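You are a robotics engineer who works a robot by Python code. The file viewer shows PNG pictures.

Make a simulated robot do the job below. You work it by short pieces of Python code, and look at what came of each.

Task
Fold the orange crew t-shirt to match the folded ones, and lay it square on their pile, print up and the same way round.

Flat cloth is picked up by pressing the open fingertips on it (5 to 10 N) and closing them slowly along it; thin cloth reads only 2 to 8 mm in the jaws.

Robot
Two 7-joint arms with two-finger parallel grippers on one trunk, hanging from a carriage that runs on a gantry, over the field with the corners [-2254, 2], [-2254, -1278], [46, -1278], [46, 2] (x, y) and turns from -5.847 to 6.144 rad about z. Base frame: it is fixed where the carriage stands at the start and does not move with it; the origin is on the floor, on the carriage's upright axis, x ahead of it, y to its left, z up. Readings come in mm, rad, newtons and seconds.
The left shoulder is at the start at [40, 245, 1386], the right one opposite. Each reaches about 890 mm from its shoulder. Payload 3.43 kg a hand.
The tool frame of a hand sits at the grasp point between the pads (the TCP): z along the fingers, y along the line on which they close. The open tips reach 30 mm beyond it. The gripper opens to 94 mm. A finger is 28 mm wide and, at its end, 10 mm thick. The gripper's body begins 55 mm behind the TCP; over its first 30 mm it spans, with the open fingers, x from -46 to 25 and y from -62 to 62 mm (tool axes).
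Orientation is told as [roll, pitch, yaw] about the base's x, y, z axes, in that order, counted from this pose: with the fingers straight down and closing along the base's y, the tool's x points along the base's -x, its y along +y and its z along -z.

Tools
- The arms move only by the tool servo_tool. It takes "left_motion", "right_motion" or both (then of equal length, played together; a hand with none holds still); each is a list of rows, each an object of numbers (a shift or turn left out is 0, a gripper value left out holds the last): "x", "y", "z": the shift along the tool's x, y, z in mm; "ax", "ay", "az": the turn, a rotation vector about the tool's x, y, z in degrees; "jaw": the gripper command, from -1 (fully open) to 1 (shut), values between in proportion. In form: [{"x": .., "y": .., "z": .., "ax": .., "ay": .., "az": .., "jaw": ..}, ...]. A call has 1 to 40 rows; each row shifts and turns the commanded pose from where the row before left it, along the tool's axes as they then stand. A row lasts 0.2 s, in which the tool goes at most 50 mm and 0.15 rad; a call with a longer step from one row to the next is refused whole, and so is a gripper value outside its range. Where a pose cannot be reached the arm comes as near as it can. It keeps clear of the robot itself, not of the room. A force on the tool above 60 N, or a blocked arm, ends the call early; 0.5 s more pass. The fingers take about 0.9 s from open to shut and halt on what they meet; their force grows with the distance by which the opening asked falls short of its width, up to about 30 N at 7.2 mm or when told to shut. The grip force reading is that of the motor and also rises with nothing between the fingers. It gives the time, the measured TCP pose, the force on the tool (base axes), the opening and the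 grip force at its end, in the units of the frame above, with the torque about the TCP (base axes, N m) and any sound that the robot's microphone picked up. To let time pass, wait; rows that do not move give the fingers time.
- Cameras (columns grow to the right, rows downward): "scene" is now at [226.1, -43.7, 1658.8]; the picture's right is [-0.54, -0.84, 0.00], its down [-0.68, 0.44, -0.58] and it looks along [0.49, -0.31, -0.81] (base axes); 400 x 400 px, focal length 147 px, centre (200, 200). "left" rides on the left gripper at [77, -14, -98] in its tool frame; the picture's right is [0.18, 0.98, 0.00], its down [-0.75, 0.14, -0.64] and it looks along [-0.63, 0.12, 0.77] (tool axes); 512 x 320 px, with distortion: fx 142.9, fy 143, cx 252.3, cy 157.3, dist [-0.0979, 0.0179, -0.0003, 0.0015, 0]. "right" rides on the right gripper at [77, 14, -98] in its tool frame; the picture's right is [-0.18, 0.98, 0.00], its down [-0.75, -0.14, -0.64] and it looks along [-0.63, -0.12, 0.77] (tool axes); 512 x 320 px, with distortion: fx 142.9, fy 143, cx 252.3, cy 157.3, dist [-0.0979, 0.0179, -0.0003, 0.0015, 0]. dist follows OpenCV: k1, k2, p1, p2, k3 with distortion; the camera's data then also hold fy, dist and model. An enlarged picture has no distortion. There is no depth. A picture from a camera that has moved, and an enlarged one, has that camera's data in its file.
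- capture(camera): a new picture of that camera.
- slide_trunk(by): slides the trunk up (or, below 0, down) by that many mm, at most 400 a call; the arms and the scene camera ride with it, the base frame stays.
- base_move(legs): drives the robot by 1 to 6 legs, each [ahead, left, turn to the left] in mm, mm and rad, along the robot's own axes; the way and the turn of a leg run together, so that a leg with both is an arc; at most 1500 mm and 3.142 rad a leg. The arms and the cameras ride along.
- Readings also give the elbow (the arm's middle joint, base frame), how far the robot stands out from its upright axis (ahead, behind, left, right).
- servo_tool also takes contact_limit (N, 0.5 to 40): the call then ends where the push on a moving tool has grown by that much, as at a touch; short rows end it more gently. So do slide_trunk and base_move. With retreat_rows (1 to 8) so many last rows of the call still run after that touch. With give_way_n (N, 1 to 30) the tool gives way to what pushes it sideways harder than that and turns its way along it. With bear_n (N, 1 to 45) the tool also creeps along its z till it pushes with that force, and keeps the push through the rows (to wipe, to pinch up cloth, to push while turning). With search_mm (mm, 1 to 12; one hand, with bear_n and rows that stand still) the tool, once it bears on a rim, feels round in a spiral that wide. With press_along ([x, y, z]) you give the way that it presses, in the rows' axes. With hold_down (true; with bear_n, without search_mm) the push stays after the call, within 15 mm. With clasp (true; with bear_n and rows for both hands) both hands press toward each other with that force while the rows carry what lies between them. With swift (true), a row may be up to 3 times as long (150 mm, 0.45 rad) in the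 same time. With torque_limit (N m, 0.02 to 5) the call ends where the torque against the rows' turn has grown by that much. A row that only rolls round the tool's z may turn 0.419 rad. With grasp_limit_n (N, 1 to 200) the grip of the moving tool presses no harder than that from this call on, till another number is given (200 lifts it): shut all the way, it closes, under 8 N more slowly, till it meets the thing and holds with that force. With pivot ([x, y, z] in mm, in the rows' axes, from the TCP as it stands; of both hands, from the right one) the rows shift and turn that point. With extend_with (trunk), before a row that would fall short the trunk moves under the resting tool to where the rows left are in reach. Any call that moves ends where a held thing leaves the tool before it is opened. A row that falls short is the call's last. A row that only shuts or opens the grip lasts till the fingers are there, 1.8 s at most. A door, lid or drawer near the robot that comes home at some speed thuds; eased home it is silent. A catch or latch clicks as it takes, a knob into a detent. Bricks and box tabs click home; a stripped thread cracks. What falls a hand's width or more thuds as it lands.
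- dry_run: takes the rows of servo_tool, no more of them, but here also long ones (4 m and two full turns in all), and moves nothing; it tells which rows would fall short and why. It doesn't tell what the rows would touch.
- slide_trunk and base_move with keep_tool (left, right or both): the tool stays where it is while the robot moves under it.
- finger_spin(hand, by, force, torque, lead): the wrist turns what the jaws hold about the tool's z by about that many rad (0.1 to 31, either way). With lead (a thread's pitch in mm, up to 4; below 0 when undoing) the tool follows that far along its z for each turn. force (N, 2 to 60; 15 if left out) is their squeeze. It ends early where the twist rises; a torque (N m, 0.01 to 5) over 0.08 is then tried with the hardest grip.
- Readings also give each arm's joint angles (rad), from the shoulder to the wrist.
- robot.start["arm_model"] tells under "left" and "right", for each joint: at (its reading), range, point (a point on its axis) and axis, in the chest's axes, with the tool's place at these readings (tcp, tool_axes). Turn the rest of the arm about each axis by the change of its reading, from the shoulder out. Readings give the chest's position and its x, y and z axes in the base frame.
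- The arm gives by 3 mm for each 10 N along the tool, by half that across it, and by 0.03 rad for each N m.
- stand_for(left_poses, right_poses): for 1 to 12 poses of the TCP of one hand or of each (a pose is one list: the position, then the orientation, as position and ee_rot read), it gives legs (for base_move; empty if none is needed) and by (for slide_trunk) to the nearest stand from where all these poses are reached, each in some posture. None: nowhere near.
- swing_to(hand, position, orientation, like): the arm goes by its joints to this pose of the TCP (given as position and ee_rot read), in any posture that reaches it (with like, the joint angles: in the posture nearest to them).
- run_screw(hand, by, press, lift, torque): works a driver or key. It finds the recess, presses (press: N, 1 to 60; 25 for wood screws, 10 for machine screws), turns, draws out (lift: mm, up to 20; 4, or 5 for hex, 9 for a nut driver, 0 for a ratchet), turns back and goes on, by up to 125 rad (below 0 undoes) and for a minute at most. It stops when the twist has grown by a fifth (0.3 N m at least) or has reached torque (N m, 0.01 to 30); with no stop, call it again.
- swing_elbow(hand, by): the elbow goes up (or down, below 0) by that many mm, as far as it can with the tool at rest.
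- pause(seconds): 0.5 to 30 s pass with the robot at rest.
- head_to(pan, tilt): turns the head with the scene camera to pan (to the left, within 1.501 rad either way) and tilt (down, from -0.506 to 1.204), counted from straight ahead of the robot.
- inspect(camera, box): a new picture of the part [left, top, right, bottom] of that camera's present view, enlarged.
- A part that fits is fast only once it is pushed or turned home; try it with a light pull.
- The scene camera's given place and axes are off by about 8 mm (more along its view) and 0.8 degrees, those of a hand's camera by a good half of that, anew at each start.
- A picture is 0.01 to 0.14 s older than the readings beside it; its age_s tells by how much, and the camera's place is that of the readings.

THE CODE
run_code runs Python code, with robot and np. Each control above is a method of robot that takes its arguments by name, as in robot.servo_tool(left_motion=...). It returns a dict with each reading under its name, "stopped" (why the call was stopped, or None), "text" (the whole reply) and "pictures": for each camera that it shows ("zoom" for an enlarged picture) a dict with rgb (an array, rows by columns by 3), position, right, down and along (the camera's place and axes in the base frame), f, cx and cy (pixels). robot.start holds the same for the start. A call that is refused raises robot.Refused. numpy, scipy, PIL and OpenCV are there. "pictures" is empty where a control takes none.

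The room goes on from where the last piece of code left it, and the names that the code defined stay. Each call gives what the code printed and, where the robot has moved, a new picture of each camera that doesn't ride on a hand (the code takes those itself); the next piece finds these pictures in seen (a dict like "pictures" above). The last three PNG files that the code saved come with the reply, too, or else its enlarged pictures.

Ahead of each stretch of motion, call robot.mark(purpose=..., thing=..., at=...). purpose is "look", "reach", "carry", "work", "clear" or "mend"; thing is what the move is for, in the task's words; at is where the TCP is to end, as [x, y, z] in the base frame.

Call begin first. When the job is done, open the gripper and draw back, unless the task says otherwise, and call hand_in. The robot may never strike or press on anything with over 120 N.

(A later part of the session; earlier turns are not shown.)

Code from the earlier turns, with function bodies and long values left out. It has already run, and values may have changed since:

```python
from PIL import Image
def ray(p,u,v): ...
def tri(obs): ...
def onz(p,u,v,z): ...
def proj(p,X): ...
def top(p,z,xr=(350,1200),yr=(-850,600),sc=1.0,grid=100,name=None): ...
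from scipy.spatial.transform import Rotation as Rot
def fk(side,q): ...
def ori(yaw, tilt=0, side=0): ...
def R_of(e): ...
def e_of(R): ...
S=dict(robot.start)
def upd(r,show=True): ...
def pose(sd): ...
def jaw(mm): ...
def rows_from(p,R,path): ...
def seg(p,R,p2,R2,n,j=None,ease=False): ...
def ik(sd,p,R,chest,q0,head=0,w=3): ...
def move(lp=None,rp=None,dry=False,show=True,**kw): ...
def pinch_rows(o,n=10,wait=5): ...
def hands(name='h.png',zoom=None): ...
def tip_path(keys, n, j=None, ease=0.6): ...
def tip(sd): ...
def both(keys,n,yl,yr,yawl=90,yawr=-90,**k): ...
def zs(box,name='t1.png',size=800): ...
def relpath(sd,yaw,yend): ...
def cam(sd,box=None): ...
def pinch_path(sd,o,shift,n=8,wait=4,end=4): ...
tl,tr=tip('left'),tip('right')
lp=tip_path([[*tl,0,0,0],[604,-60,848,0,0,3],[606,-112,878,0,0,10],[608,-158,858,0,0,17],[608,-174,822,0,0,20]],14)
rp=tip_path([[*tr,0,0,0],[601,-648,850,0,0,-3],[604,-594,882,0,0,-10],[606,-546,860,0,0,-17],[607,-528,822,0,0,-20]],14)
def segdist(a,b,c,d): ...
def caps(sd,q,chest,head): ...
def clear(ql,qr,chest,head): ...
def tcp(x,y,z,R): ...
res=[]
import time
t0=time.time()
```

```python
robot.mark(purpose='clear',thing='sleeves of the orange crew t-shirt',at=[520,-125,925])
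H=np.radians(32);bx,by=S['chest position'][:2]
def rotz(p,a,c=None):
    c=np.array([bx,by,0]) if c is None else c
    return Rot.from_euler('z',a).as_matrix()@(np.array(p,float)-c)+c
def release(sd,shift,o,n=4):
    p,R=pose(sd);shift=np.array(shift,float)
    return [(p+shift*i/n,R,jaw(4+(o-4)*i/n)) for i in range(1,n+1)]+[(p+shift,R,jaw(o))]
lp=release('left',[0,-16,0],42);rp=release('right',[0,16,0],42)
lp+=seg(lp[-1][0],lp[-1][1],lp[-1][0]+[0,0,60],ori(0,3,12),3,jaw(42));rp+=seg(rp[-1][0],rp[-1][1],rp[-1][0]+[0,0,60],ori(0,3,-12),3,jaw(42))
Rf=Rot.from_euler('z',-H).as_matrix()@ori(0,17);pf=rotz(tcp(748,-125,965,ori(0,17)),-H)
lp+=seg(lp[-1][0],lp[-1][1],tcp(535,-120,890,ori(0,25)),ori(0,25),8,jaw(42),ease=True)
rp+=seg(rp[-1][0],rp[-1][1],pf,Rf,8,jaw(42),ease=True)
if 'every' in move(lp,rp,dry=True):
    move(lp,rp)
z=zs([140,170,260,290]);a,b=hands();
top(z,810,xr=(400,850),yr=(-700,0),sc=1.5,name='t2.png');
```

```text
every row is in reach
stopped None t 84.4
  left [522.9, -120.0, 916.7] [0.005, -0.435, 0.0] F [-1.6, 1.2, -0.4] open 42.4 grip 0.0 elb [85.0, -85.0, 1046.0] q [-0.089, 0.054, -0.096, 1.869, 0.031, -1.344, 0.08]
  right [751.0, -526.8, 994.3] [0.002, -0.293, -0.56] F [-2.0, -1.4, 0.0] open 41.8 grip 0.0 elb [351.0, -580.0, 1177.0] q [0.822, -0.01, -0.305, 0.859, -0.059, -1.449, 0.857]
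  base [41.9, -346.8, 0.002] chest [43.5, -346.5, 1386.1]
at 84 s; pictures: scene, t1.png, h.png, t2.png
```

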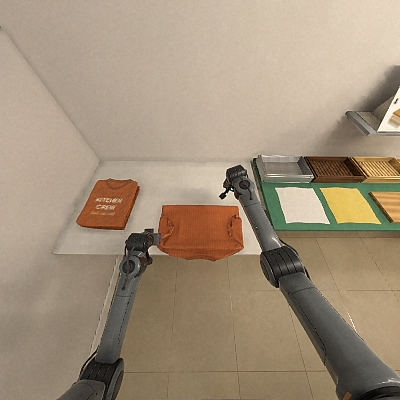

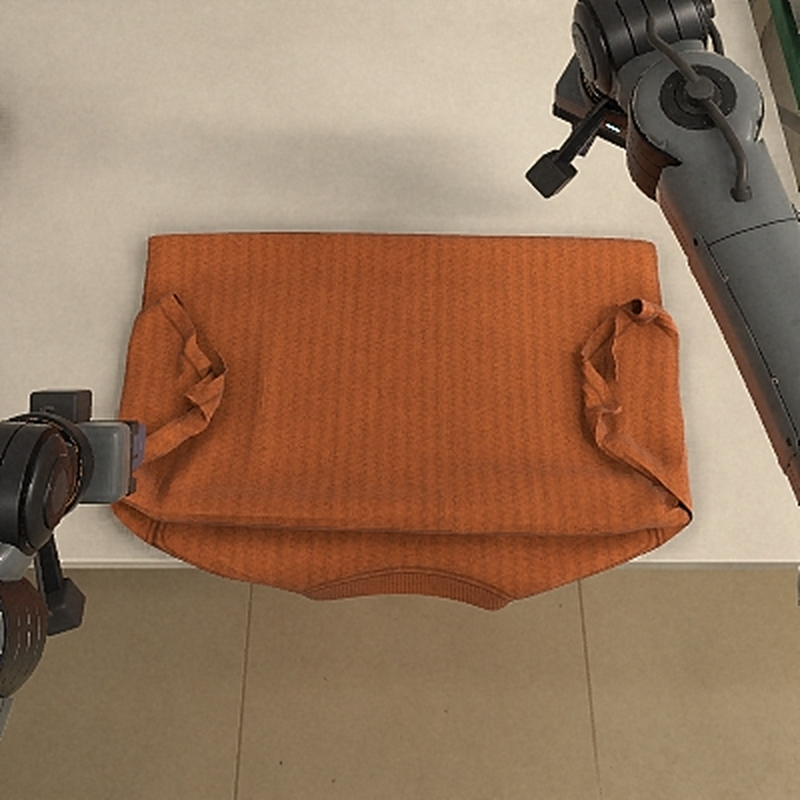

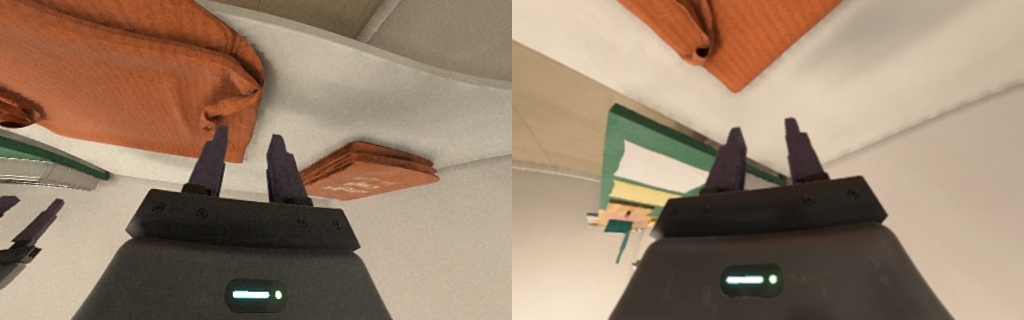

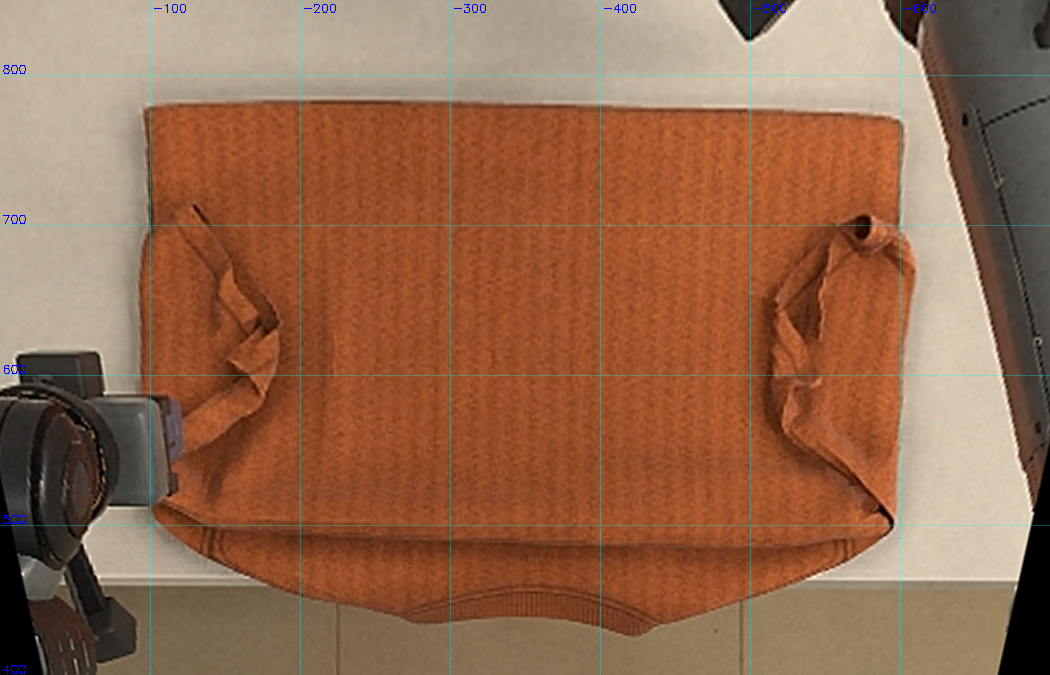

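```python
robot.mark(purpose='reach',thing='left side edge of the orange crew t-shirt',at=[739,-125,894])
r=upd(robot.base_move(legs=[[0,0,float(H)]],keep_tool='left'))
if not r['stopped']:
    r=upd(robot.slide_trunk(by=-100,keep_tool='left'))
z=zs([170,120,330,280]);
a=cam('left');b=cam('right');Image.fromarray(np.hstack([a['rgb'],b['rgb']])).save('h.png')
A=top(a,808,xr=(430,820),yr=(-260,-40),sc=2,grid=20);B=top(b,808,xr=(430,820),yr=(-260,-40),sc=2,grid=20)
Image.fromarray(np.hstack([A,B])).save('t2.png')
```

```text
stopped None t 89.6
  left [521.3, -117.3, 916.3] [-0.003, -0.435, 0.009] F [-2.6, -0.9, -0.9] open 42.4 grip 0.0 elb [79.1, -114.0, 1073.0] q [0.271, -0.155, -0.546, 1.388, -0.026, -1.265, 0.042]
  right [737.4, -120.8, 994.1] [0.002, -0.293, 0.005] F [0.5, -2.9, -0.7] open 41.8 grip 0.1 elb [428.0, -380.0, 1177.0] q [0.82, -0.01, -0.305, 0.859, -0.059, -1.449, 0.857]
  base [41.9, -346.5, 0.562] chest [43.0, -346.5, 1386.1]
stopped None t 90.7
  left [521.2, -117.2, 916.9] [-0.003, -0.435, 0.009] F [-1.4, -2.3, -0.9] open 42.4 grip 0.2 elb [81.0, -115.0, 1047.0] q [0.274, -0.161, -0.543, 1.456, -0.026, -1.339, 0.038]
  right [737.6, -121.0, 968.0] [0.002, -0.293, 0.005] F [0.6, -1.3, 0.0] open 41.8 grip 0.1 elb [428.0, -380.0, 1150.0] q [0.82, -0.01, -0.305, 0.86, -0.054, -1.45, 0.852]
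  base [41.9, -346.5, 0.562] chest [43.1, -346.6, 1359.3]
at 91 s; pictures: scene, t1.png, h.png, t2.png
```

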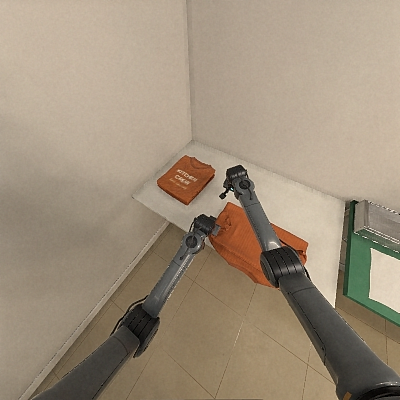

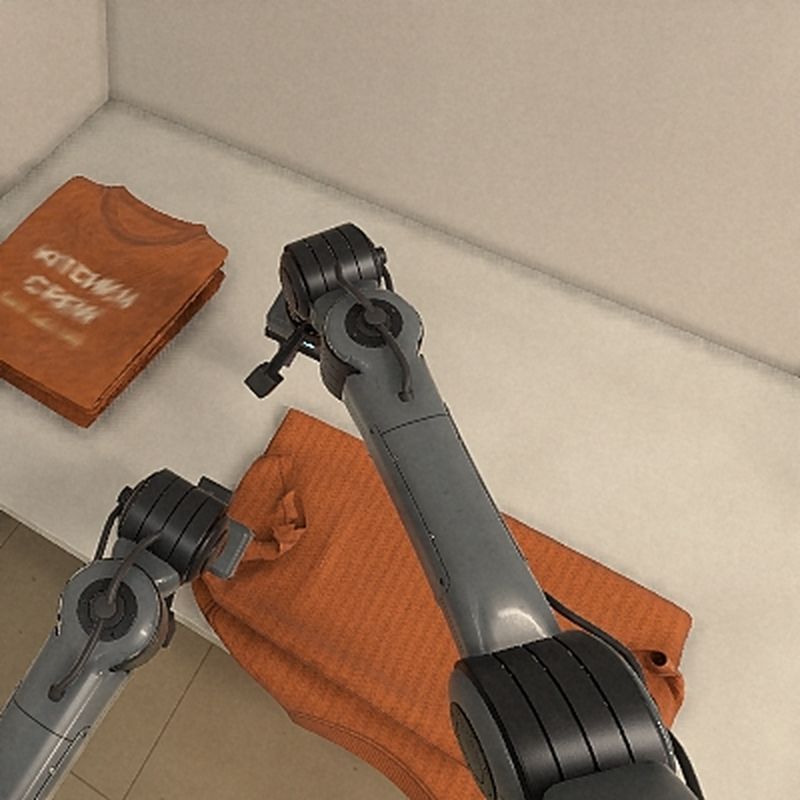

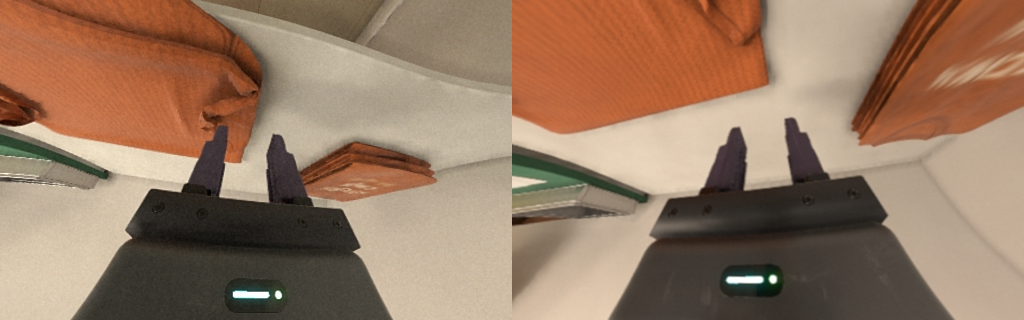

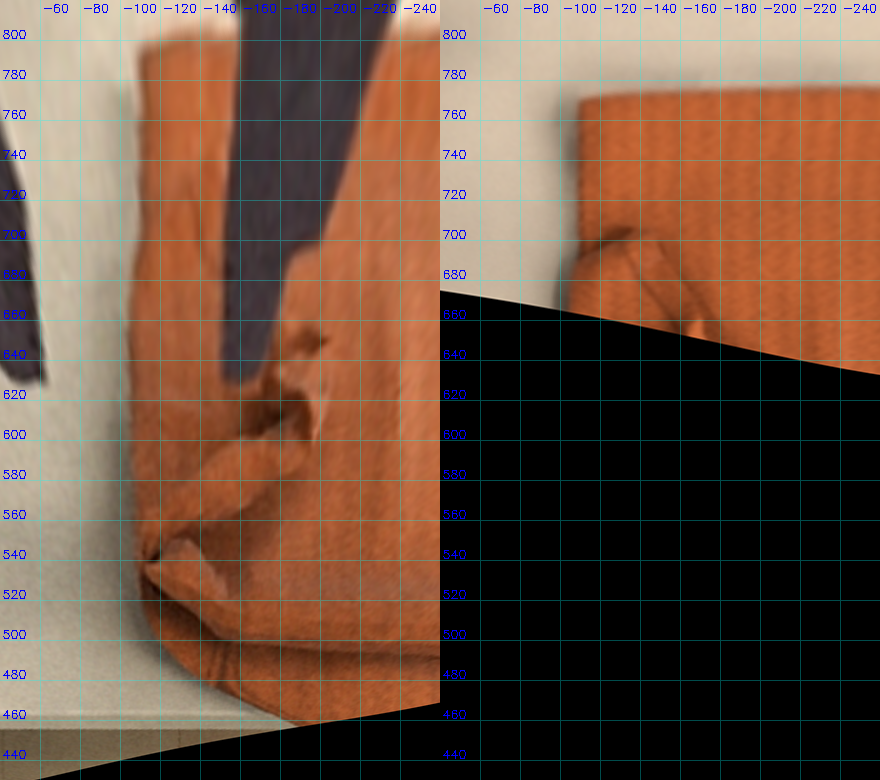

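```python
print(r['text'][-500:])
def fold_paths(sgn,far,near,tf,tn,y0,y1,n=14,xf=748,xn=535):
    # sgn=+1: left edge goes to -y
    out={}
    for sd,x,t,sd_end in[(far,xf,tf,22),(near,xn,tn,8)]:
        ym=(y0+y1)/2;rad=abs(y1-y0)/2
        out[sd]=tip_path([[x,y0,806,0,t,0],[x,ym+sgn*rad*0.7,806+rad*0.75,0,t,sgn*sd_end*0.2],[x,ym,812+rad,0,t,sgn*sd_end*0.5],[x,ym-sgn*rad*0.72,818+rad*0.65,0,t,sgn*sd_end*0.85],[x,y1,826,0,t,sgn*sd_end]],n)
    return out
for tf in (17,22):
    F=fold_paths(1,'right','left',tf,25,-148,-268)
    lp=seg(*pose('left'),tcp(535,-128,803,ori(0,25)),ori(0,25),6)+F['left']
    rp=seg(*pose('right'),tcp(748,-128,803,ori(0,tf)),ori(0,tf),6)+F['right']
    move(lp,rp,dry=True)
```

```text
ht_contact_force: [0.6, -1.3, 0.0]
right_torque: [0.0, 0.18, -0.05]
right_opening: 41.8
right_finger_force: 0.1
right_joint angles: [0.82, -0.01, -0.305, 0.86, -0.054, -1.45, 0.852]
right_elbow: [428.0, -380.0, 1150.0]
trunk travel left (down, up): [-512.0, 269.0]
robot x, y, heading: [41.9, -346.5, 0.562]
stands out: [740.0, 90.0, 310.0, 310.0]
chest position: [43.1, -346.6, 1359.3]
chest axes: [[0.846, 0.5332, 0.0001], [-0.5332, 0.846, 0.0], [-0.0001, 0.0, 1.0]]
head pan, tilt: [-0.002, 1.002]
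right hand would fall short: row 6 (row 6: the arm is stretched; short by 23.0 mm and 0.0 rad; another posture of the arm reaches the last pose; with extend_with the robot looks for a place from which the rows are in reach)
right hand would fall short: row 6 (row 6: the arm is stretched; short by 5.0 mm and 0.0 rad; another posture of the arm reaches the last pose; with extend_with the robot looks for a place from which the rows are in reach)
at 91 s; pictures: scene
```

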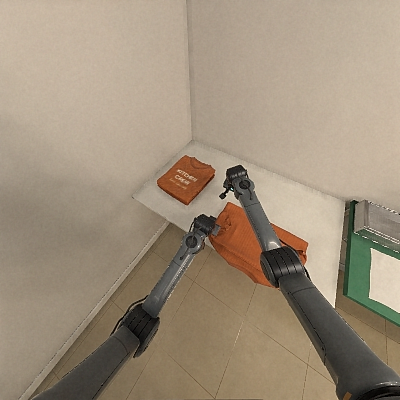

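```python
robot.mark(purpose='reach',thing='left side edge of the orange crew t-shirt',at=[737,-125,840])
r=upd(robot.slide_trunk(by=-52),False)
Rn=ori(0,25,-8);Rf=ori(0,20,-2)
lp=seg(*pose('left'),tcp(540,-124,826,Rn),Rn,5,jaw(42))
rp=seg(*pose('right'),tcp(746,-125,820,Rf),Rf,5,jaw(42))
if 'every' in move(lp,rp+[],dry=True) and 'every' in move(lp+lp[-1:],rp+[(tcp(746,-125,800,Rf),Rf)],dry=True):
    move(lp,rp)
a=cam('left',[150,50,360,182]);b=cam('right',[150,50,360,182]);Image.fromarray(np.hstack([a['rgb'],b['rgb']])).save('h.png')
A=top(a,808,xr=(470,640),yr=(-200,-60),sc=3,grid=20);B=top(b,806,xr=(660,830),yr=(-200,-60),sc=3,grid=20)
Image.fromarray(np.hstack([A,B])).save('t2.png')
```

```text
every row is in reach
every row is in reach
stopped None t 94.2
  left [527.1, -121.5, 852.9] [-0.155, -0.428, 0.066] F [-3.0, -1.1, -0.4] open 42.4 grip 0.1 elb [97.0, -94.0, 1004.0] q [0.347, -0.145, -0.417, 1.344, -0.623, -1.241, 0.552]
  right [735.2, -123.5, 848.0] [-0.038, -0.349, 0.009] F [-0.4, -1.6, 1.5] open 41.8 grip 0.0 elb [425.0, -373.0, 1100.0] q [0.829, -0.023, -0.421, 0.656, 0.01, -1.25, 0.887]
  base [41.9, -346.5, 0.562] chest [43.1, -346.5, 1307.6]
at 94 s; pictures: scene, h.png, t2.png
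```

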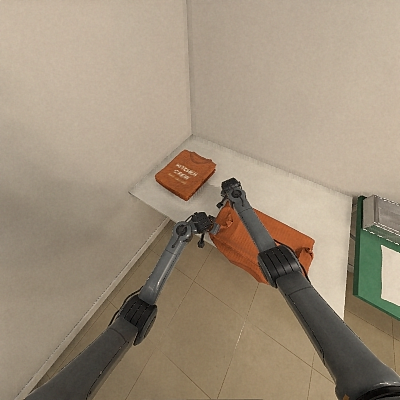

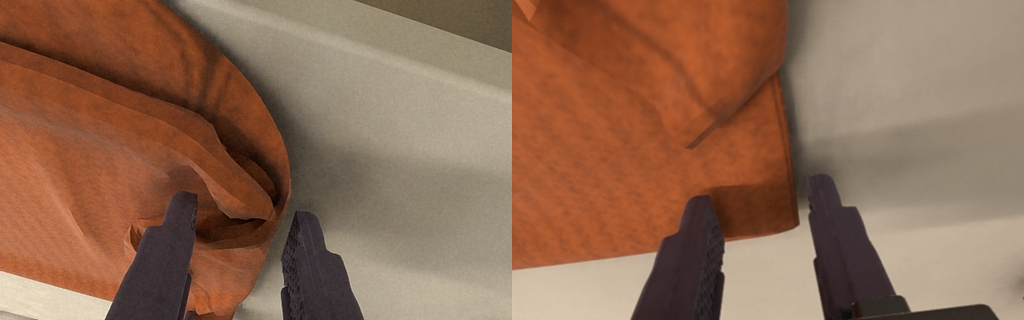

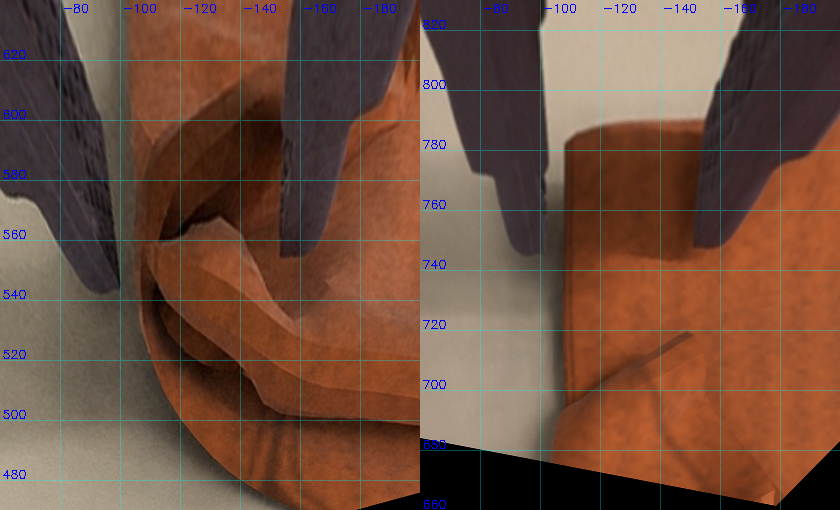

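```python
robot.mark(purpose='work',thing='pinch the left side of the orange crew t-shirt',at=[735,-144,836])
def pinch_path(sd,o,shift,n=8,wait=4,down=0):
    p,R=pose(sd);shift=np.array(shift,float);o_=[]
    for i in range(1,wait+1): o_.append((p-[0,0,down*min(1,i/2)],R,jaw(o)))
    p=p-[0,0,down]
    return o_+[(p+shift*i/n,R,jaw(o*(1-i/n)) if i<n-1 else 1.0) for i in range(1,n+1)]+[(p+shift,R,1.0)]*3
move(pinch_path('left',42,[0,-16,0],wait=7,down=8),pinch_path('right',42,[0,-19,0],wait=7,down=8),bear_n=7,press_along=[0.37,0,0.93])
print(tip('left'),tip('right'))
a=cam('left',[150,50,360,182]);b=cam('right',[150,50,360,182]);Image.fromarray(np.hstack([a['rgb'],b['rgb']])).save('h.png')
```

```text
stopped None t 98.0
  left [530.1, -137.1, 835.7] [-0.154, -0.438, 0.065] F [-0.4, 4.3, 6.5] open 7.6 grip 17.3 elb [95.0, -91.0, 1003.0] q [0.349, -0.127, -0.499, 1.307, -0.546, -1.176, 0.55]
  right [736.2, -140.3, 837.0] [-0.035, -0.353, 0.012] F [0.5, 0.9, 7.1] open 6.4 grip 18.3 elb [421.0, -389.0, 1085.0] q [0.771, 0.012, -0.408, 0.728, 0.007, -1.251, 0.874]
  base [41.9, -346.5, 0.562] chest [43.9, -345.9, 1307.7]
[ 542.94564371 -140.87535394  808.85347061] [ 746.57693035 -141.22533209  808.86704642]
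at 98 s; pictures: scene, h.png
```

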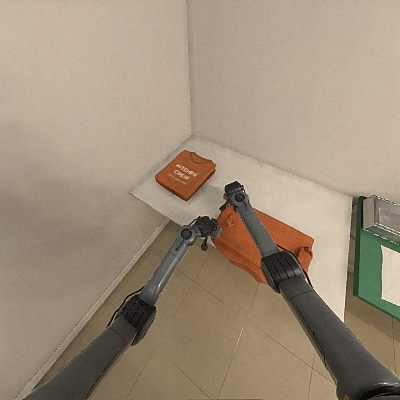

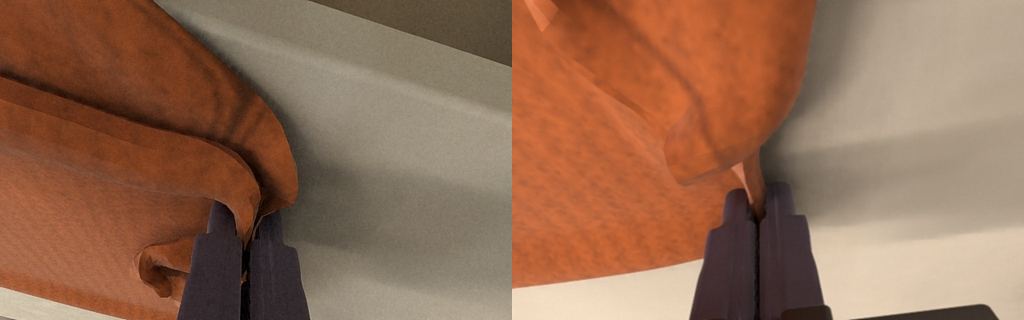

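```python
robot.mark(purpose='work',thing='fold the left side of the orange crew t-shirt in',at=[735,-280,852])
def arc(sd,sgn,t,s0,s1,y1,n=14,x1=None,z1=826):
    p=tip(sd);y0=p[1];x=p[0];x1=x if x1 is None else x1
    ym=(y0+y1)/2;rad=abs(y1-y0)/2;s=lambda f:s0+(s1-s0)*f;X=lambda f:x+(x1-x)*f
    return tip_path([[*p,0,t,s0],[X(.2),ym+sgn*rad*0.68,p[2]+rad*0.72,0,t,s(.2)],[X(.5),ym,812+rad,0,t,s(.5)],[X(.85),ym-sgn*rad*0.7,818+rad*0.65,0,t,s(.85)],[x1,y1,z1,0,t,s1]],n,j=1.0)
lp=arc('left',1,25,-8,14,-268,x1=541,z1=828);rp=arc('right',1,20,-2,26,-268,x1=748,z1=824)
if 'every' in move(lp,rp,dry=True):
    move(lp,rp)
z=zs([180,170,310,300]);
a=cam('left');b=cam('right');Image.fromarray(np.hstack([a['rgb'],b['rgb']])).save('h.png')
A=top(a,812,xr=(430,820),yr=(-340,-120),sc=2,grid=20);B=top(b,812,xr=(430,820),yr=(-340,-120),sc=2,grid=20);C=top(z,812,xr=(430,820),yr=(-340,-120),sc=2,grid=20)
Image.fromarray(np.hstack([A,B,C])).save('t2.png')
```

```text
every row is in reach
stopped None t 101.2
  left [527.0, -275.2, 851.9] [0.269, -0.417, -0.115] F [-1.6, 1.6, -0.5] open 7.6 grip 17.2 elb [159.0, -100.0, 1044.0] q [0.59, -0.211, -1.229, 1.199, -0.213, -1.391, 0.836]
  right [736.2, -283.2, 846.0] [0.475, -0.314, -0.155] F [0.5, -0.9, 1.8] open 5.2 grip 29.7 elb [322.0, -437.0, 1002.0] q [0.367, -0.105, 0.489, 1.367, -0.4, -1.218, 0.56]
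  base [41.8, -346.5, 0.562] chest [43.3, -346.5, 1307.7]
at 102 s; pictures: scene, t1.png, h.png, t2.png
```

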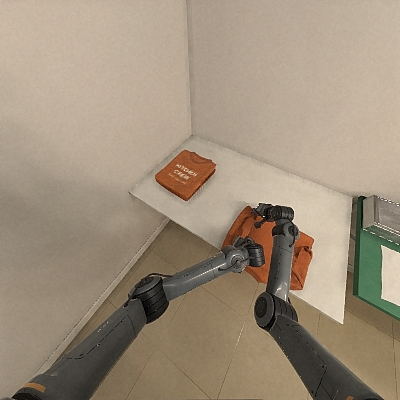

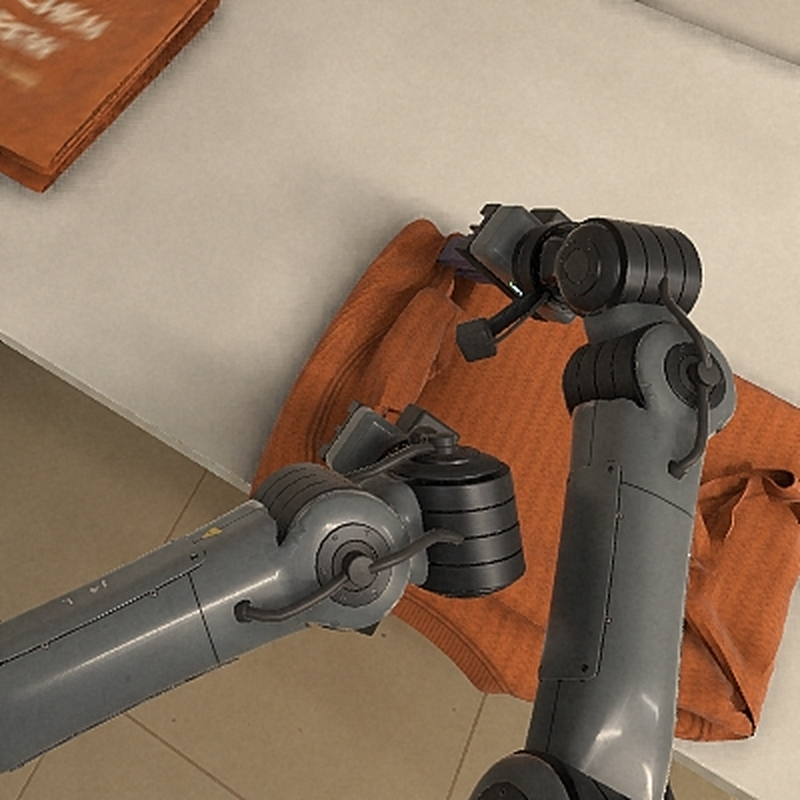

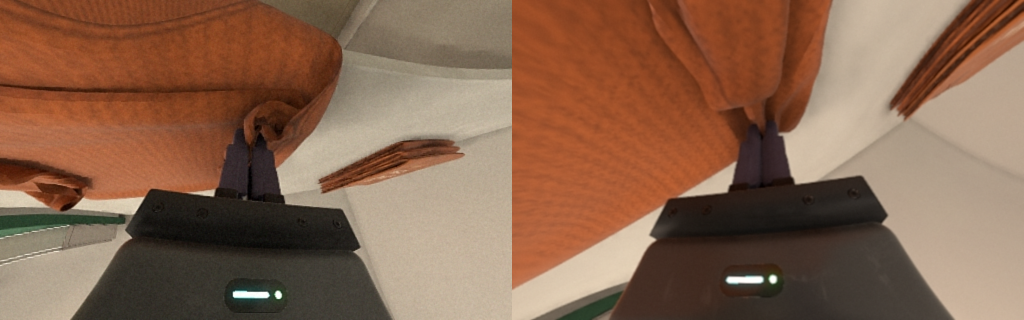

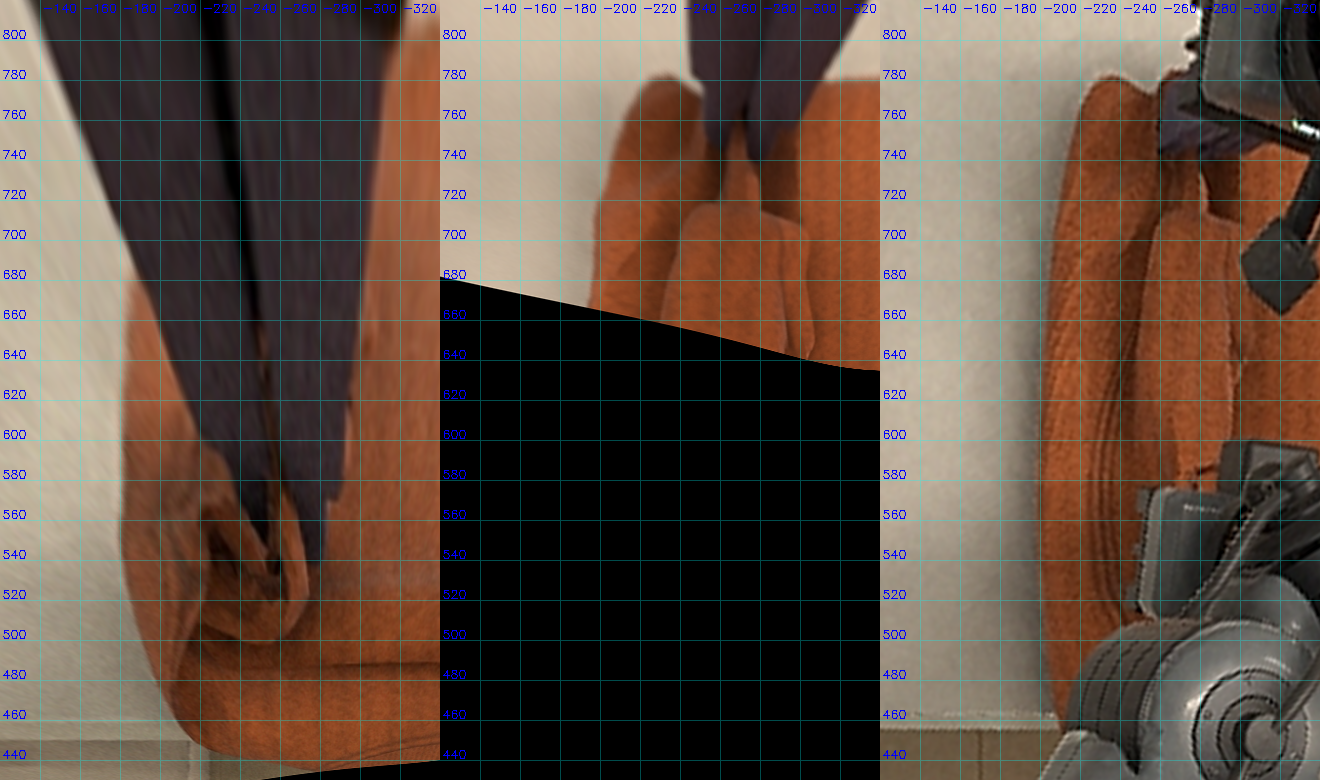

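```python
robot.mark(purpose='work',thing='fold the left side of the orange crew t-shirt in',at=[527,-295,848])
pl,Rl=pose('left');pr,Rr=pose('right')
lp=seg(pl,Rl,pl+[0,-20,-4],Rl,4,1.0);rp=seg(pr,Rr,pr+[0,-3,-3],Rr,4,1.0)
if 'every' in move(lp,rp,dry=True): move(lp,rp,show=False)
robot.mark(purpose='clear',thing='left side of the orange crew t-shirt',at=[520,-300,930])
lp=release('left',[0,-13,0],34);rp=release('right',[0,-13,0],34)
lp+=seg(lp[-1][0],lp[-1][1],lp[-1][0]+[-8,-10,50],ori(0,25,10),3,jaw(34));rp+=seg(rp[-1][0],rp[-1][1],rp[-1][0]+[0,-18,50],ori(0,20,18),3,jaw(34))
if 'every' in move(lp,rp,dry=True): move(lp,rp)
z=zs([180,170,330,320]);
a=cam('left');b=cam('right');Image.fromarray(np.hstack([a['rgb'],b['rgb']])).save('h.png')
top(z,812,xr=(400,850),yr=(-700,-100),sc=1.5,grid=50,name='t2.png');
```

```text
every row is in reach
every row is in reach
stopped None t 106.1
  left [518.1, -316.6, 896.6] [0.19, -0.431, -0.079] F [-1.3, 0.1, -0.5] open 33.8 grip 0.0 elb [183.0, -114.0, 1064.0] q [0.654, -0.29, -1.152, 1.216, -0.789, -1.431, 1.382]
  right [736.4, -317.6, 892.4] [0.33, -0.327, -0.117] F [0.2, -1.4, 0.3] open 34.0 grip 0.0 elb [329.0, -454.0, 1000.0] q [0.354, -0.045, 0.414, 1.513, -0.375, -1.417, 0.595]
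  base [41.9, -346.5, 0.562] chest [43.1, -346.6, 1307.5]
at 106 s; pictures: scene, t1.png, h.png, t2.png
```

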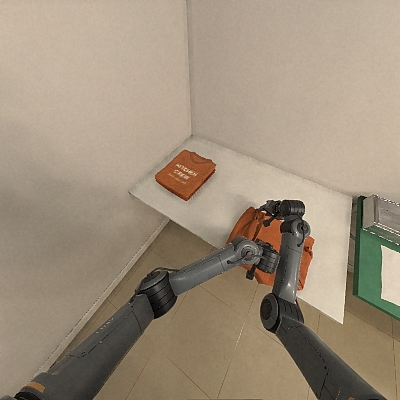

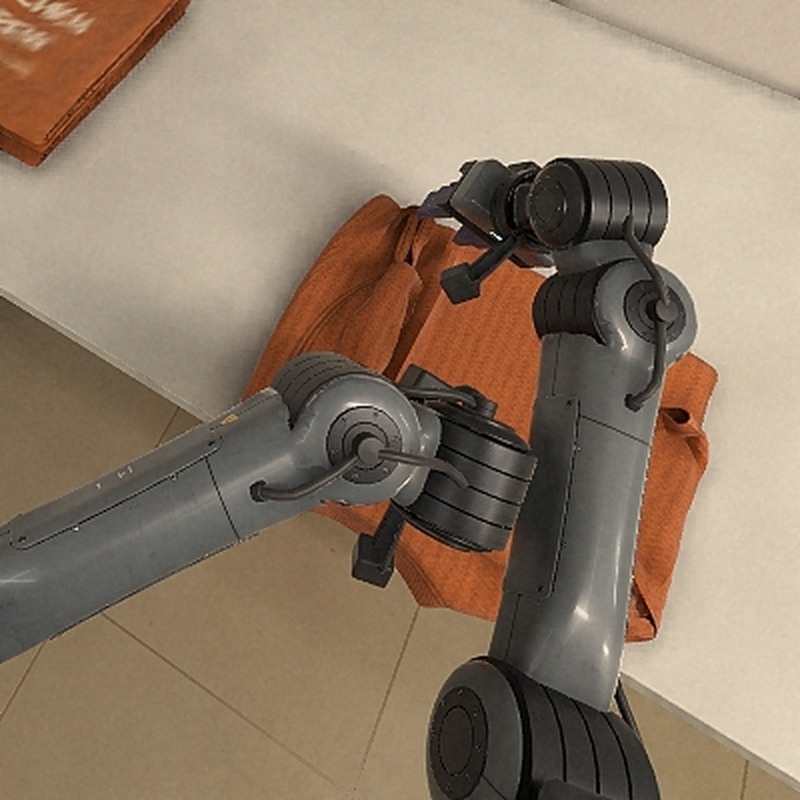

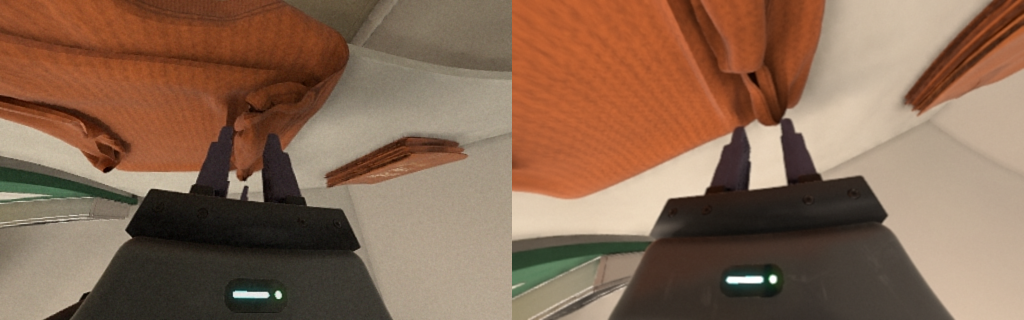

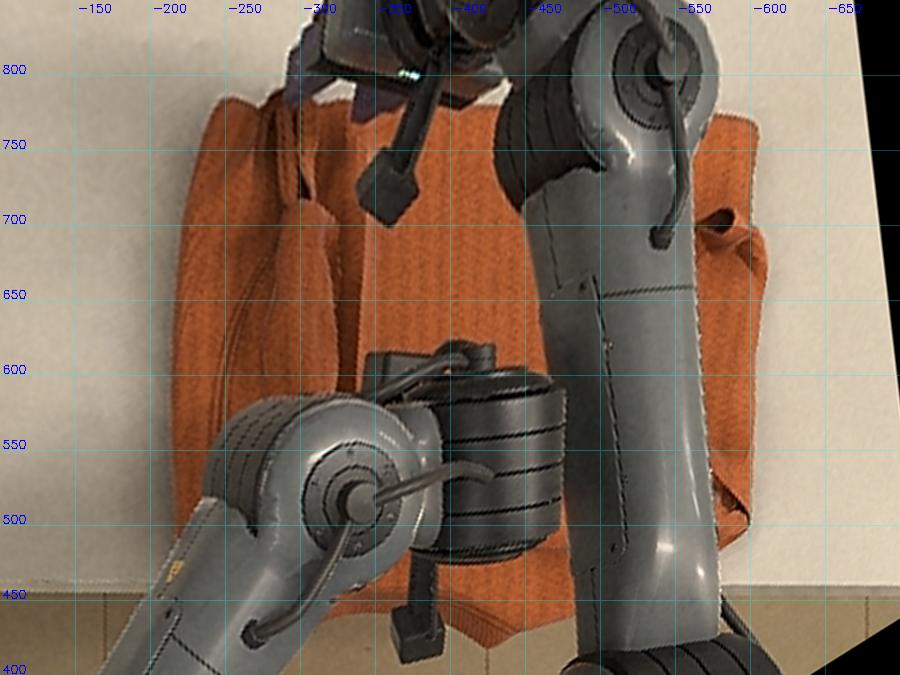

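```python
robot.mark(purpose='reach',thing='right side edge of the orange crew t-shirt',at=[525,-580,915])
Rn=ori(0,25,0)
rp=tip_path([[*tip('right'),0,20,18],[700,-450,895,0,20,10],[537,-582,885,0,25,0]],11,j=jaw(42))
pl,Rl=pose('left')
lp=seg(pl,Rl,tcp(540,-230,915,ori(0,20)),ori(0,20),11,jaw(42),ease=True)
if 'every' in move(lp,rp,dry=True):
    move(lp,rp,show=False)
    r=upd(robot.base_move(legs=[[0,0,-0.56]],keep_tool='both'));print(r['text'][:200])
```

```text
every row is in reach
stopped None t 118.3
  left [530.5, -230.9, 943.8] [-0.002, -0.349, -0.007] F [-2.9, 0.3, -1.0] open 41.8 grip 0.1 elb [371.0, 48.0, 1202.0] q [1.206, 0.543, -1.445, 1.826, -1.45, -0.646, 2.766]
  right [524.8, -583.4, 910.9] [0.003, -0.438, -0.003] F [0.1, -0.3, 1.0] open 42.0 grip 0.1 elb [239.0, -814.0, 1102.0] q [0.564, 0.771, -0.74, 1.916, -1.384, -0.918, 2.19]
  base [39.1, -345.9, -0.002] chest [43.1, -346.5, 1307.3]
clock: 118.3
left_position: [530.5, -230.9, 943.8]
left_ee_rot: [-0.002, -0.349, -0.007]
left_contact_force: [-2.9, 0.3, -1.0]
left_torque: [0.1, -0.56, 0.04]
left_opening: 41.8
left_finger_force: 0.1
at 118 s; pictures: scene
```

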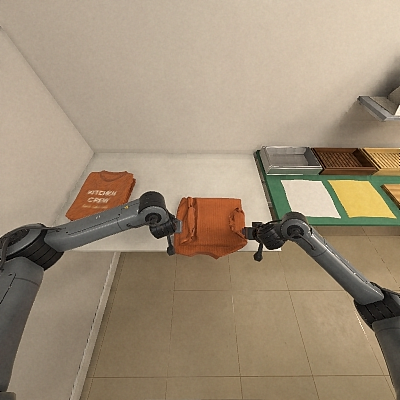

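```python
z=zs([160,180,260,280]);
top(z,812,xr=(400,850),yr=(-680,-130),sc=1.8,grid=50,name='t2.png');
a=cam('left',[90,0,380,181]);b=cam('right',[150,20,440,201]);Image.fromarray(np.hstack([a['rgb'],b['rgb']])).save('h.png')
```

```text
at 118 s; pictures: t1.png, t2.png, h.png
```

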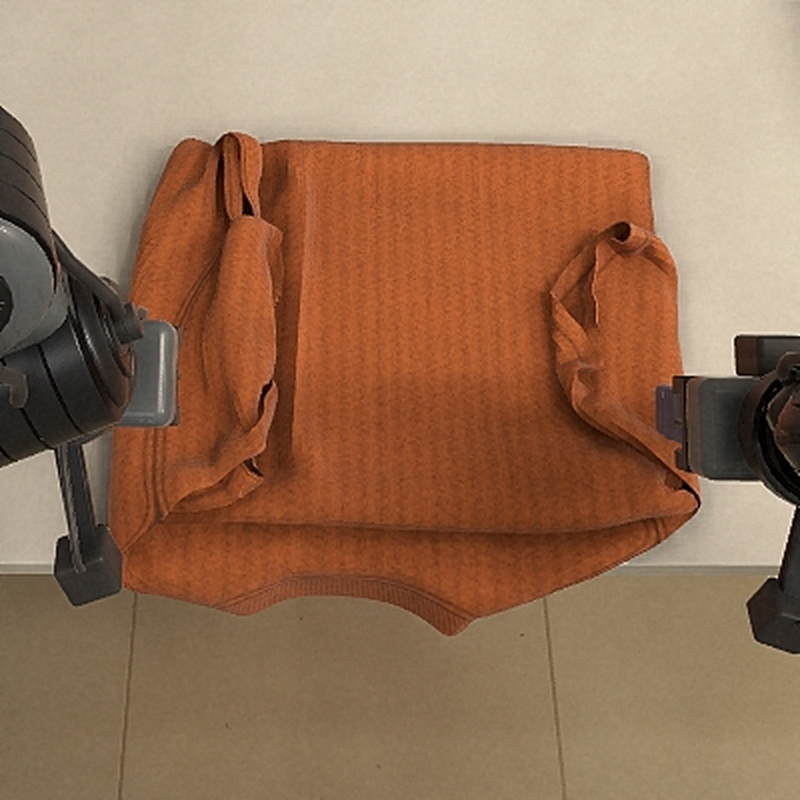

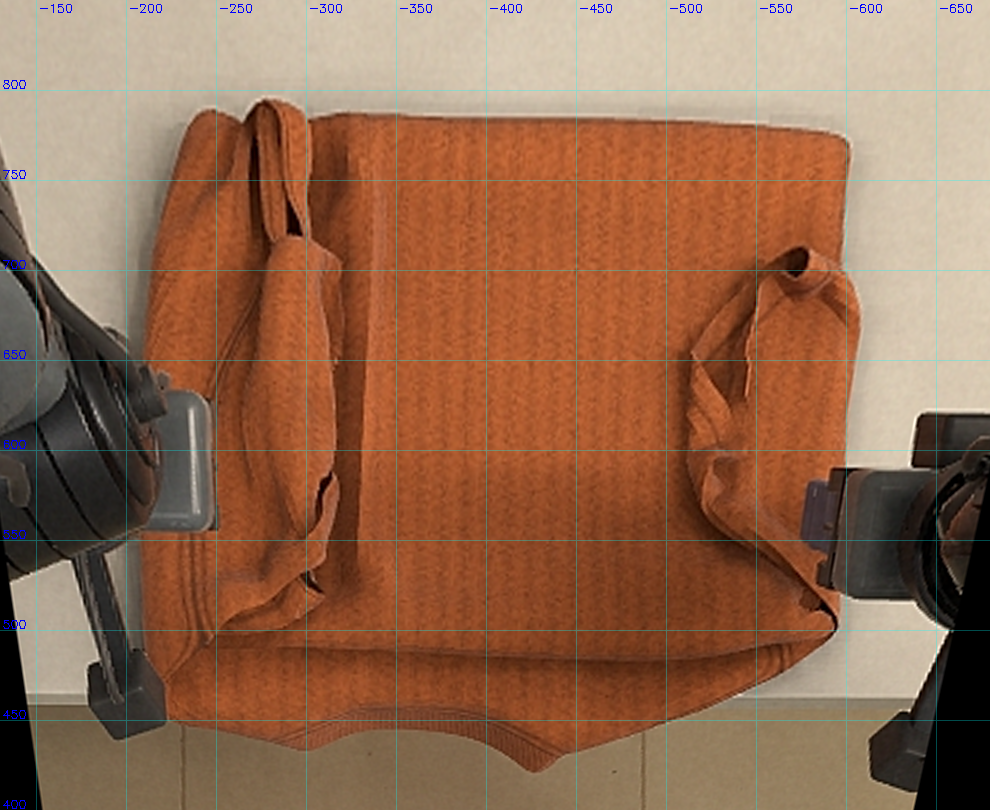

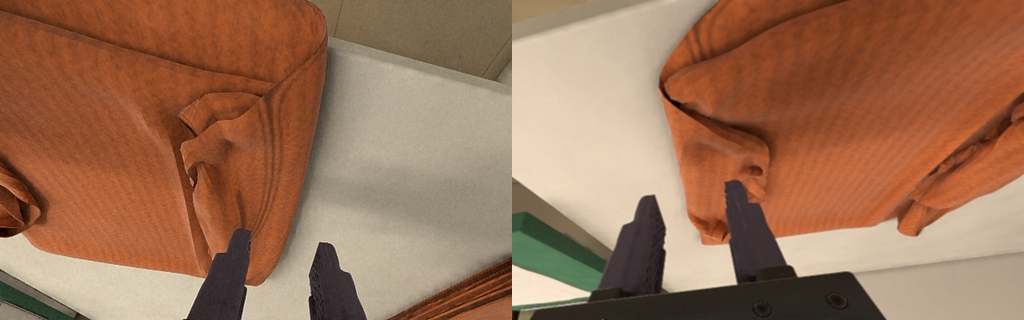

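```python
robot.mark(purpose='reach',thing='right side edge of the orange crew t-shirt',at=[737,-575,900])
bx,by=S['chest position'][:2]
Rf=Rot.from_euler('z',H).as_matrix()@ori(0,20);pf=rotz(tcp(746,-577,895,ori(0,20)),H)
print(pf)
r=upd(robot.swing_to(hand='left',position=pf.tolist(),orientation=e_of(Rf),like=[0.8,0.0,-0.3,0.9,-0.05,-1.35,0.85]))
if not r['stopped']:
    r=upd(robot.base_move(legs=[[0,0,-float(H)]],keep_tool='right'))
a=cam('left');b=cam('right');Image.fromarray(np.hstack([a['rgb'],b['rgb']])).save('h.png')
A=top(a,808,xr=(430,820),yr=(-660,-440),sc=2,grid=20);B=top(b,808,xr=(430,820),yr=(-660,-440),sc=2,grid=20)
Image.fromarray(np.hstack([A,B])).save('t2.png')
```

```text
[ 752.63791125 -174.93212722  923.19077862]
stopped None t 121.1
  left [752.2, -174.9, 923.0] [-0.002, -0.346, 0.559] F [-0.9, -1.6, -2.6] open 41.8 grip 0.0 elb [348.0, -113.0, 1093.0] q [0.805, -0.003, -0.361, 0.909, 0.005, -1.447, 0.845]
  right [524.9, -583.6, 910.9] [0.003, -0.438, -0.003] F [0.7, 0.6, 1.4] open 42.0 grip 0.1 elb [239.0, -814.0, 1102.0] q [0.562, 0.771, -0.738, 1.916, -1.384, -0.918, 2.192]
  base [39.1, -345.9, -0.002] chest [43.2, -346.6, 1307.1]
stopped None t 126.0
  left [733.9, -581.3, 923.0] [-0.002, -0.346, -0.005] F [0.2, 0.7, -1.5] open 41.8 grip 0.0 elb [425.0, -313.0, 1094.0] q [0.806, -0.003, -0.365, 0.906, 0.005, -1.445, 0.846]
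  right [523.3, -586.9, 910.4] [0.002, -0.435, -0.01] F [-0.5, -0.7, -0.3] open 42.0 grip 0.1 elb [160.0, -736.0, 1098.0] q [0.859, 0.136, -1.026, 1.374, -1.206, -0.923, 1.681]
  base [46.4, -350.0, -0.573] chest [42.9, -346.6, 1307.7]
at 126 s; pictures: scene, h.png, t2.png
```

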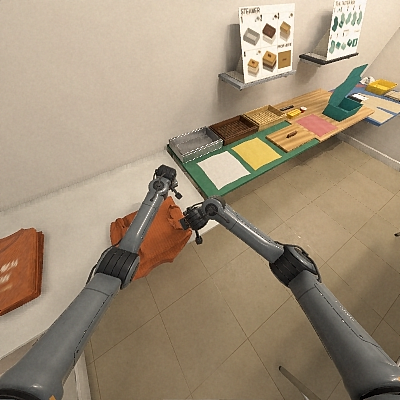

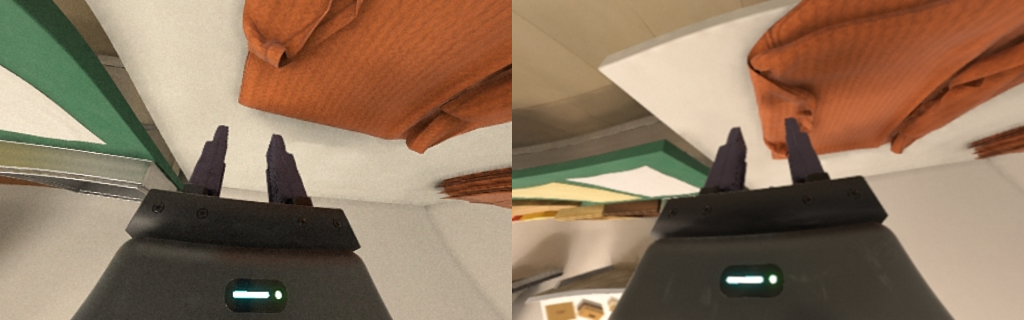

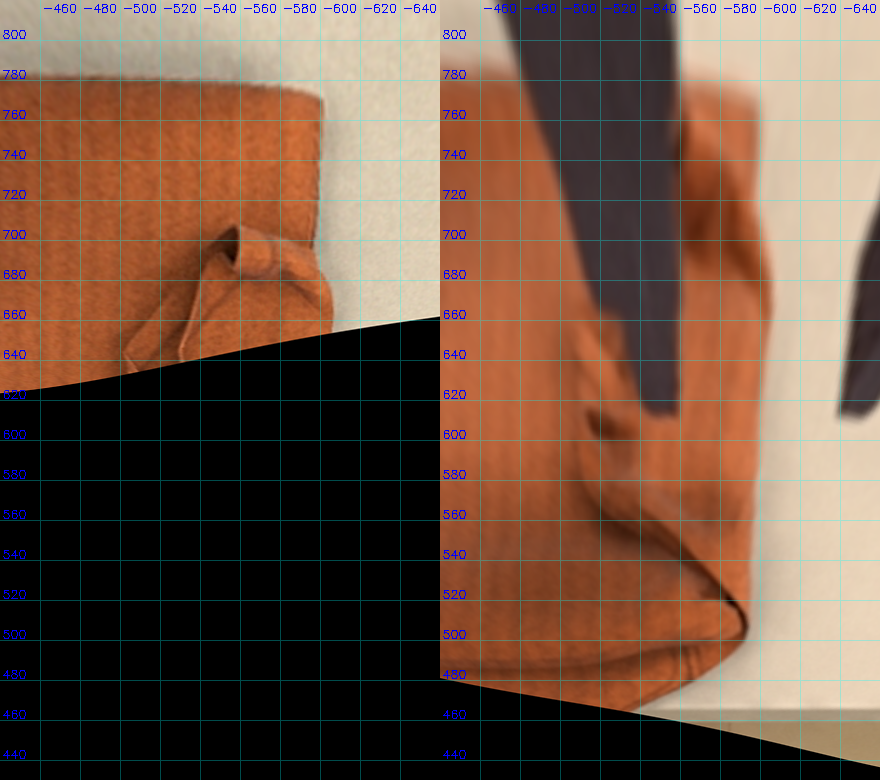

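```python
robot.mark(purpose='reach',thing='right side edge of the orange crew t-shirt',at=[733,-584,846])
Rn=ori(0,25,8);Rf=ori(0,20,2)
rp=seg(*pose('right'),tcp(533,-582,826,Rn),Rn,5,jaw(42))
lp=seg(*pose('left'),tcp(743,-584,820,Rf),Rf,5,jaw(42))
def arc2(p,sgn,t,s0,s1,y1,n=14,x1=None,z1=826):
    y0=p[1];x=p[0];x1=x if x1 is None else x1
    ym=(y0+y1)/2;rad=abs(y1-y0)/2;s=lambda f:s0+(s1-s0)*f;X=lambda f:x+(x1-x)*f
    return tip_path([[*p,0,t,s0],[X(.2),ym+sgn*rad*0.68,p[2]+rad*0.72,0,t,s(.2)],[X(.5),ym,812+rad,0,t,s(.5)],[X(.85),ym-sgn*rad*0.7,818+rad*0.65,0,t,s(.85)],[x1,y1,z1,0,t,s1]],n,j=1.0)
l2=lp+[(tcp(743,-584,802,Rf),Rf),(tcp(743,-565,806,Rf),Rf)]+arc2([743,-565,808],-1,20,2,-38,-446,z1=824)
r2=rp+[(tcp(533,-582,802,Rn),Rn),(tcp(533,-565,806,Rn),Rn)]+arc2([533,-565,808],-1,25,8,-18,-424,z1=826)
if 'every' in move(l2,r2,dry=True):
    move(lp,rp)
a=cam('left',[150,50,360,182]);b=cam('right',[150,50,360,182]);Image.fromarray(np.hstack([a['rgb'],b['rgb']])).save('h.png')
A=top(a,806,xr=(660,830),yr=(-650,-510),sc=3,grid=20);B=top(b,808,xr=(470,640),yr=(-650,-510),sc=3,grid=20)
Image.fromarray(np.hstack([A,B])).save('t2.png')
```

```text
right hand would fall short: row 20 (row 20: the arm would meet the other arm; short by 7.0 mm and 0.017 rad; the last pose is in reach with the trunk moved by 50.0 mm; with extend_with the robot looks for a place from which the rows are in reach)
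at 126 s; pictures: scene, h.png, t2.png
```

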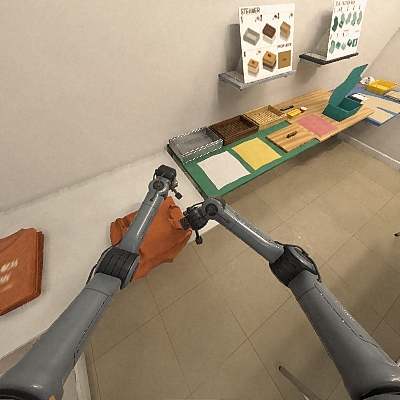

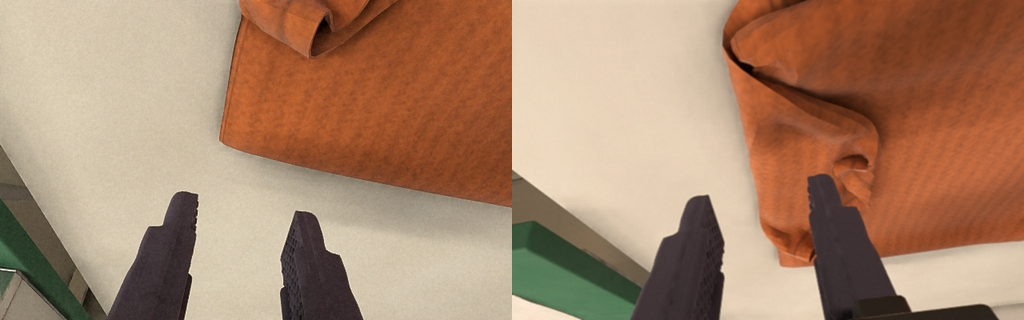

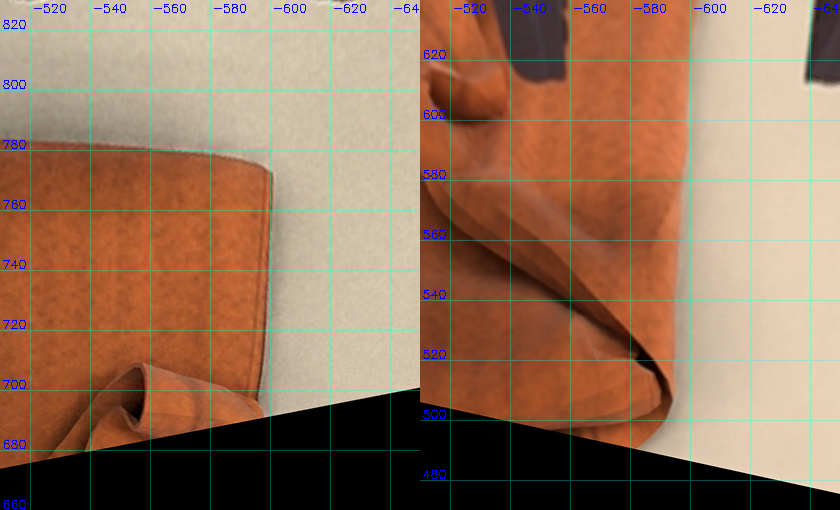

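```python
move(lp,rp,show=False)
robot.mark(purpose='work',thing='pinch the right side of the orange crew t-shirt',at=[733,-565,836])
move(pinch_path('left',42,[0,19,0],wait=7,down=8),pinch_path('right',42,[0,16,0],wait=7,down=8),bear_n=7,press_along=[0.37,0,0.93])
print(tip('left'),tip('right'))
a=cam('left',[150,50,360,182]);b=cam('right',[150,50,360,182]);Image.fromarray(np.hstack([a['rgb'],b['rgb']])).save('h.png')
```

```text
stopped None t 132.0
  left [735.3, -568.8, 836.1] [0.035, -0.349, -0.007] F [-1.8, -2.8, 6.2] open 3.4 grip 30.2 elb [422.0, -322.0, 1098.0] q [0.82, -0.028, -0.41, 0.628, 0.042, -1.215, 0.859]
  right [522.5, -569.3, 835.8] [0.154, -0.435, -0.07] F [0.7, -3.0, 6.6] open 5.2 grip 19.1 elb [137.0, -726.0, 1071.0] q [0.756, 0.152, -1.082, 1.264, -0.908, -0.761, 1.457]
  base [46.4, -350.0, -0.571] chest [43.9, -347.4, 1307.8]
[ 745.55956232 -567.82200675  807.92581128] [ 535.28396116 -565.58328409  808.9158716 ]
at 132 s; pictures: scene, h.png
```

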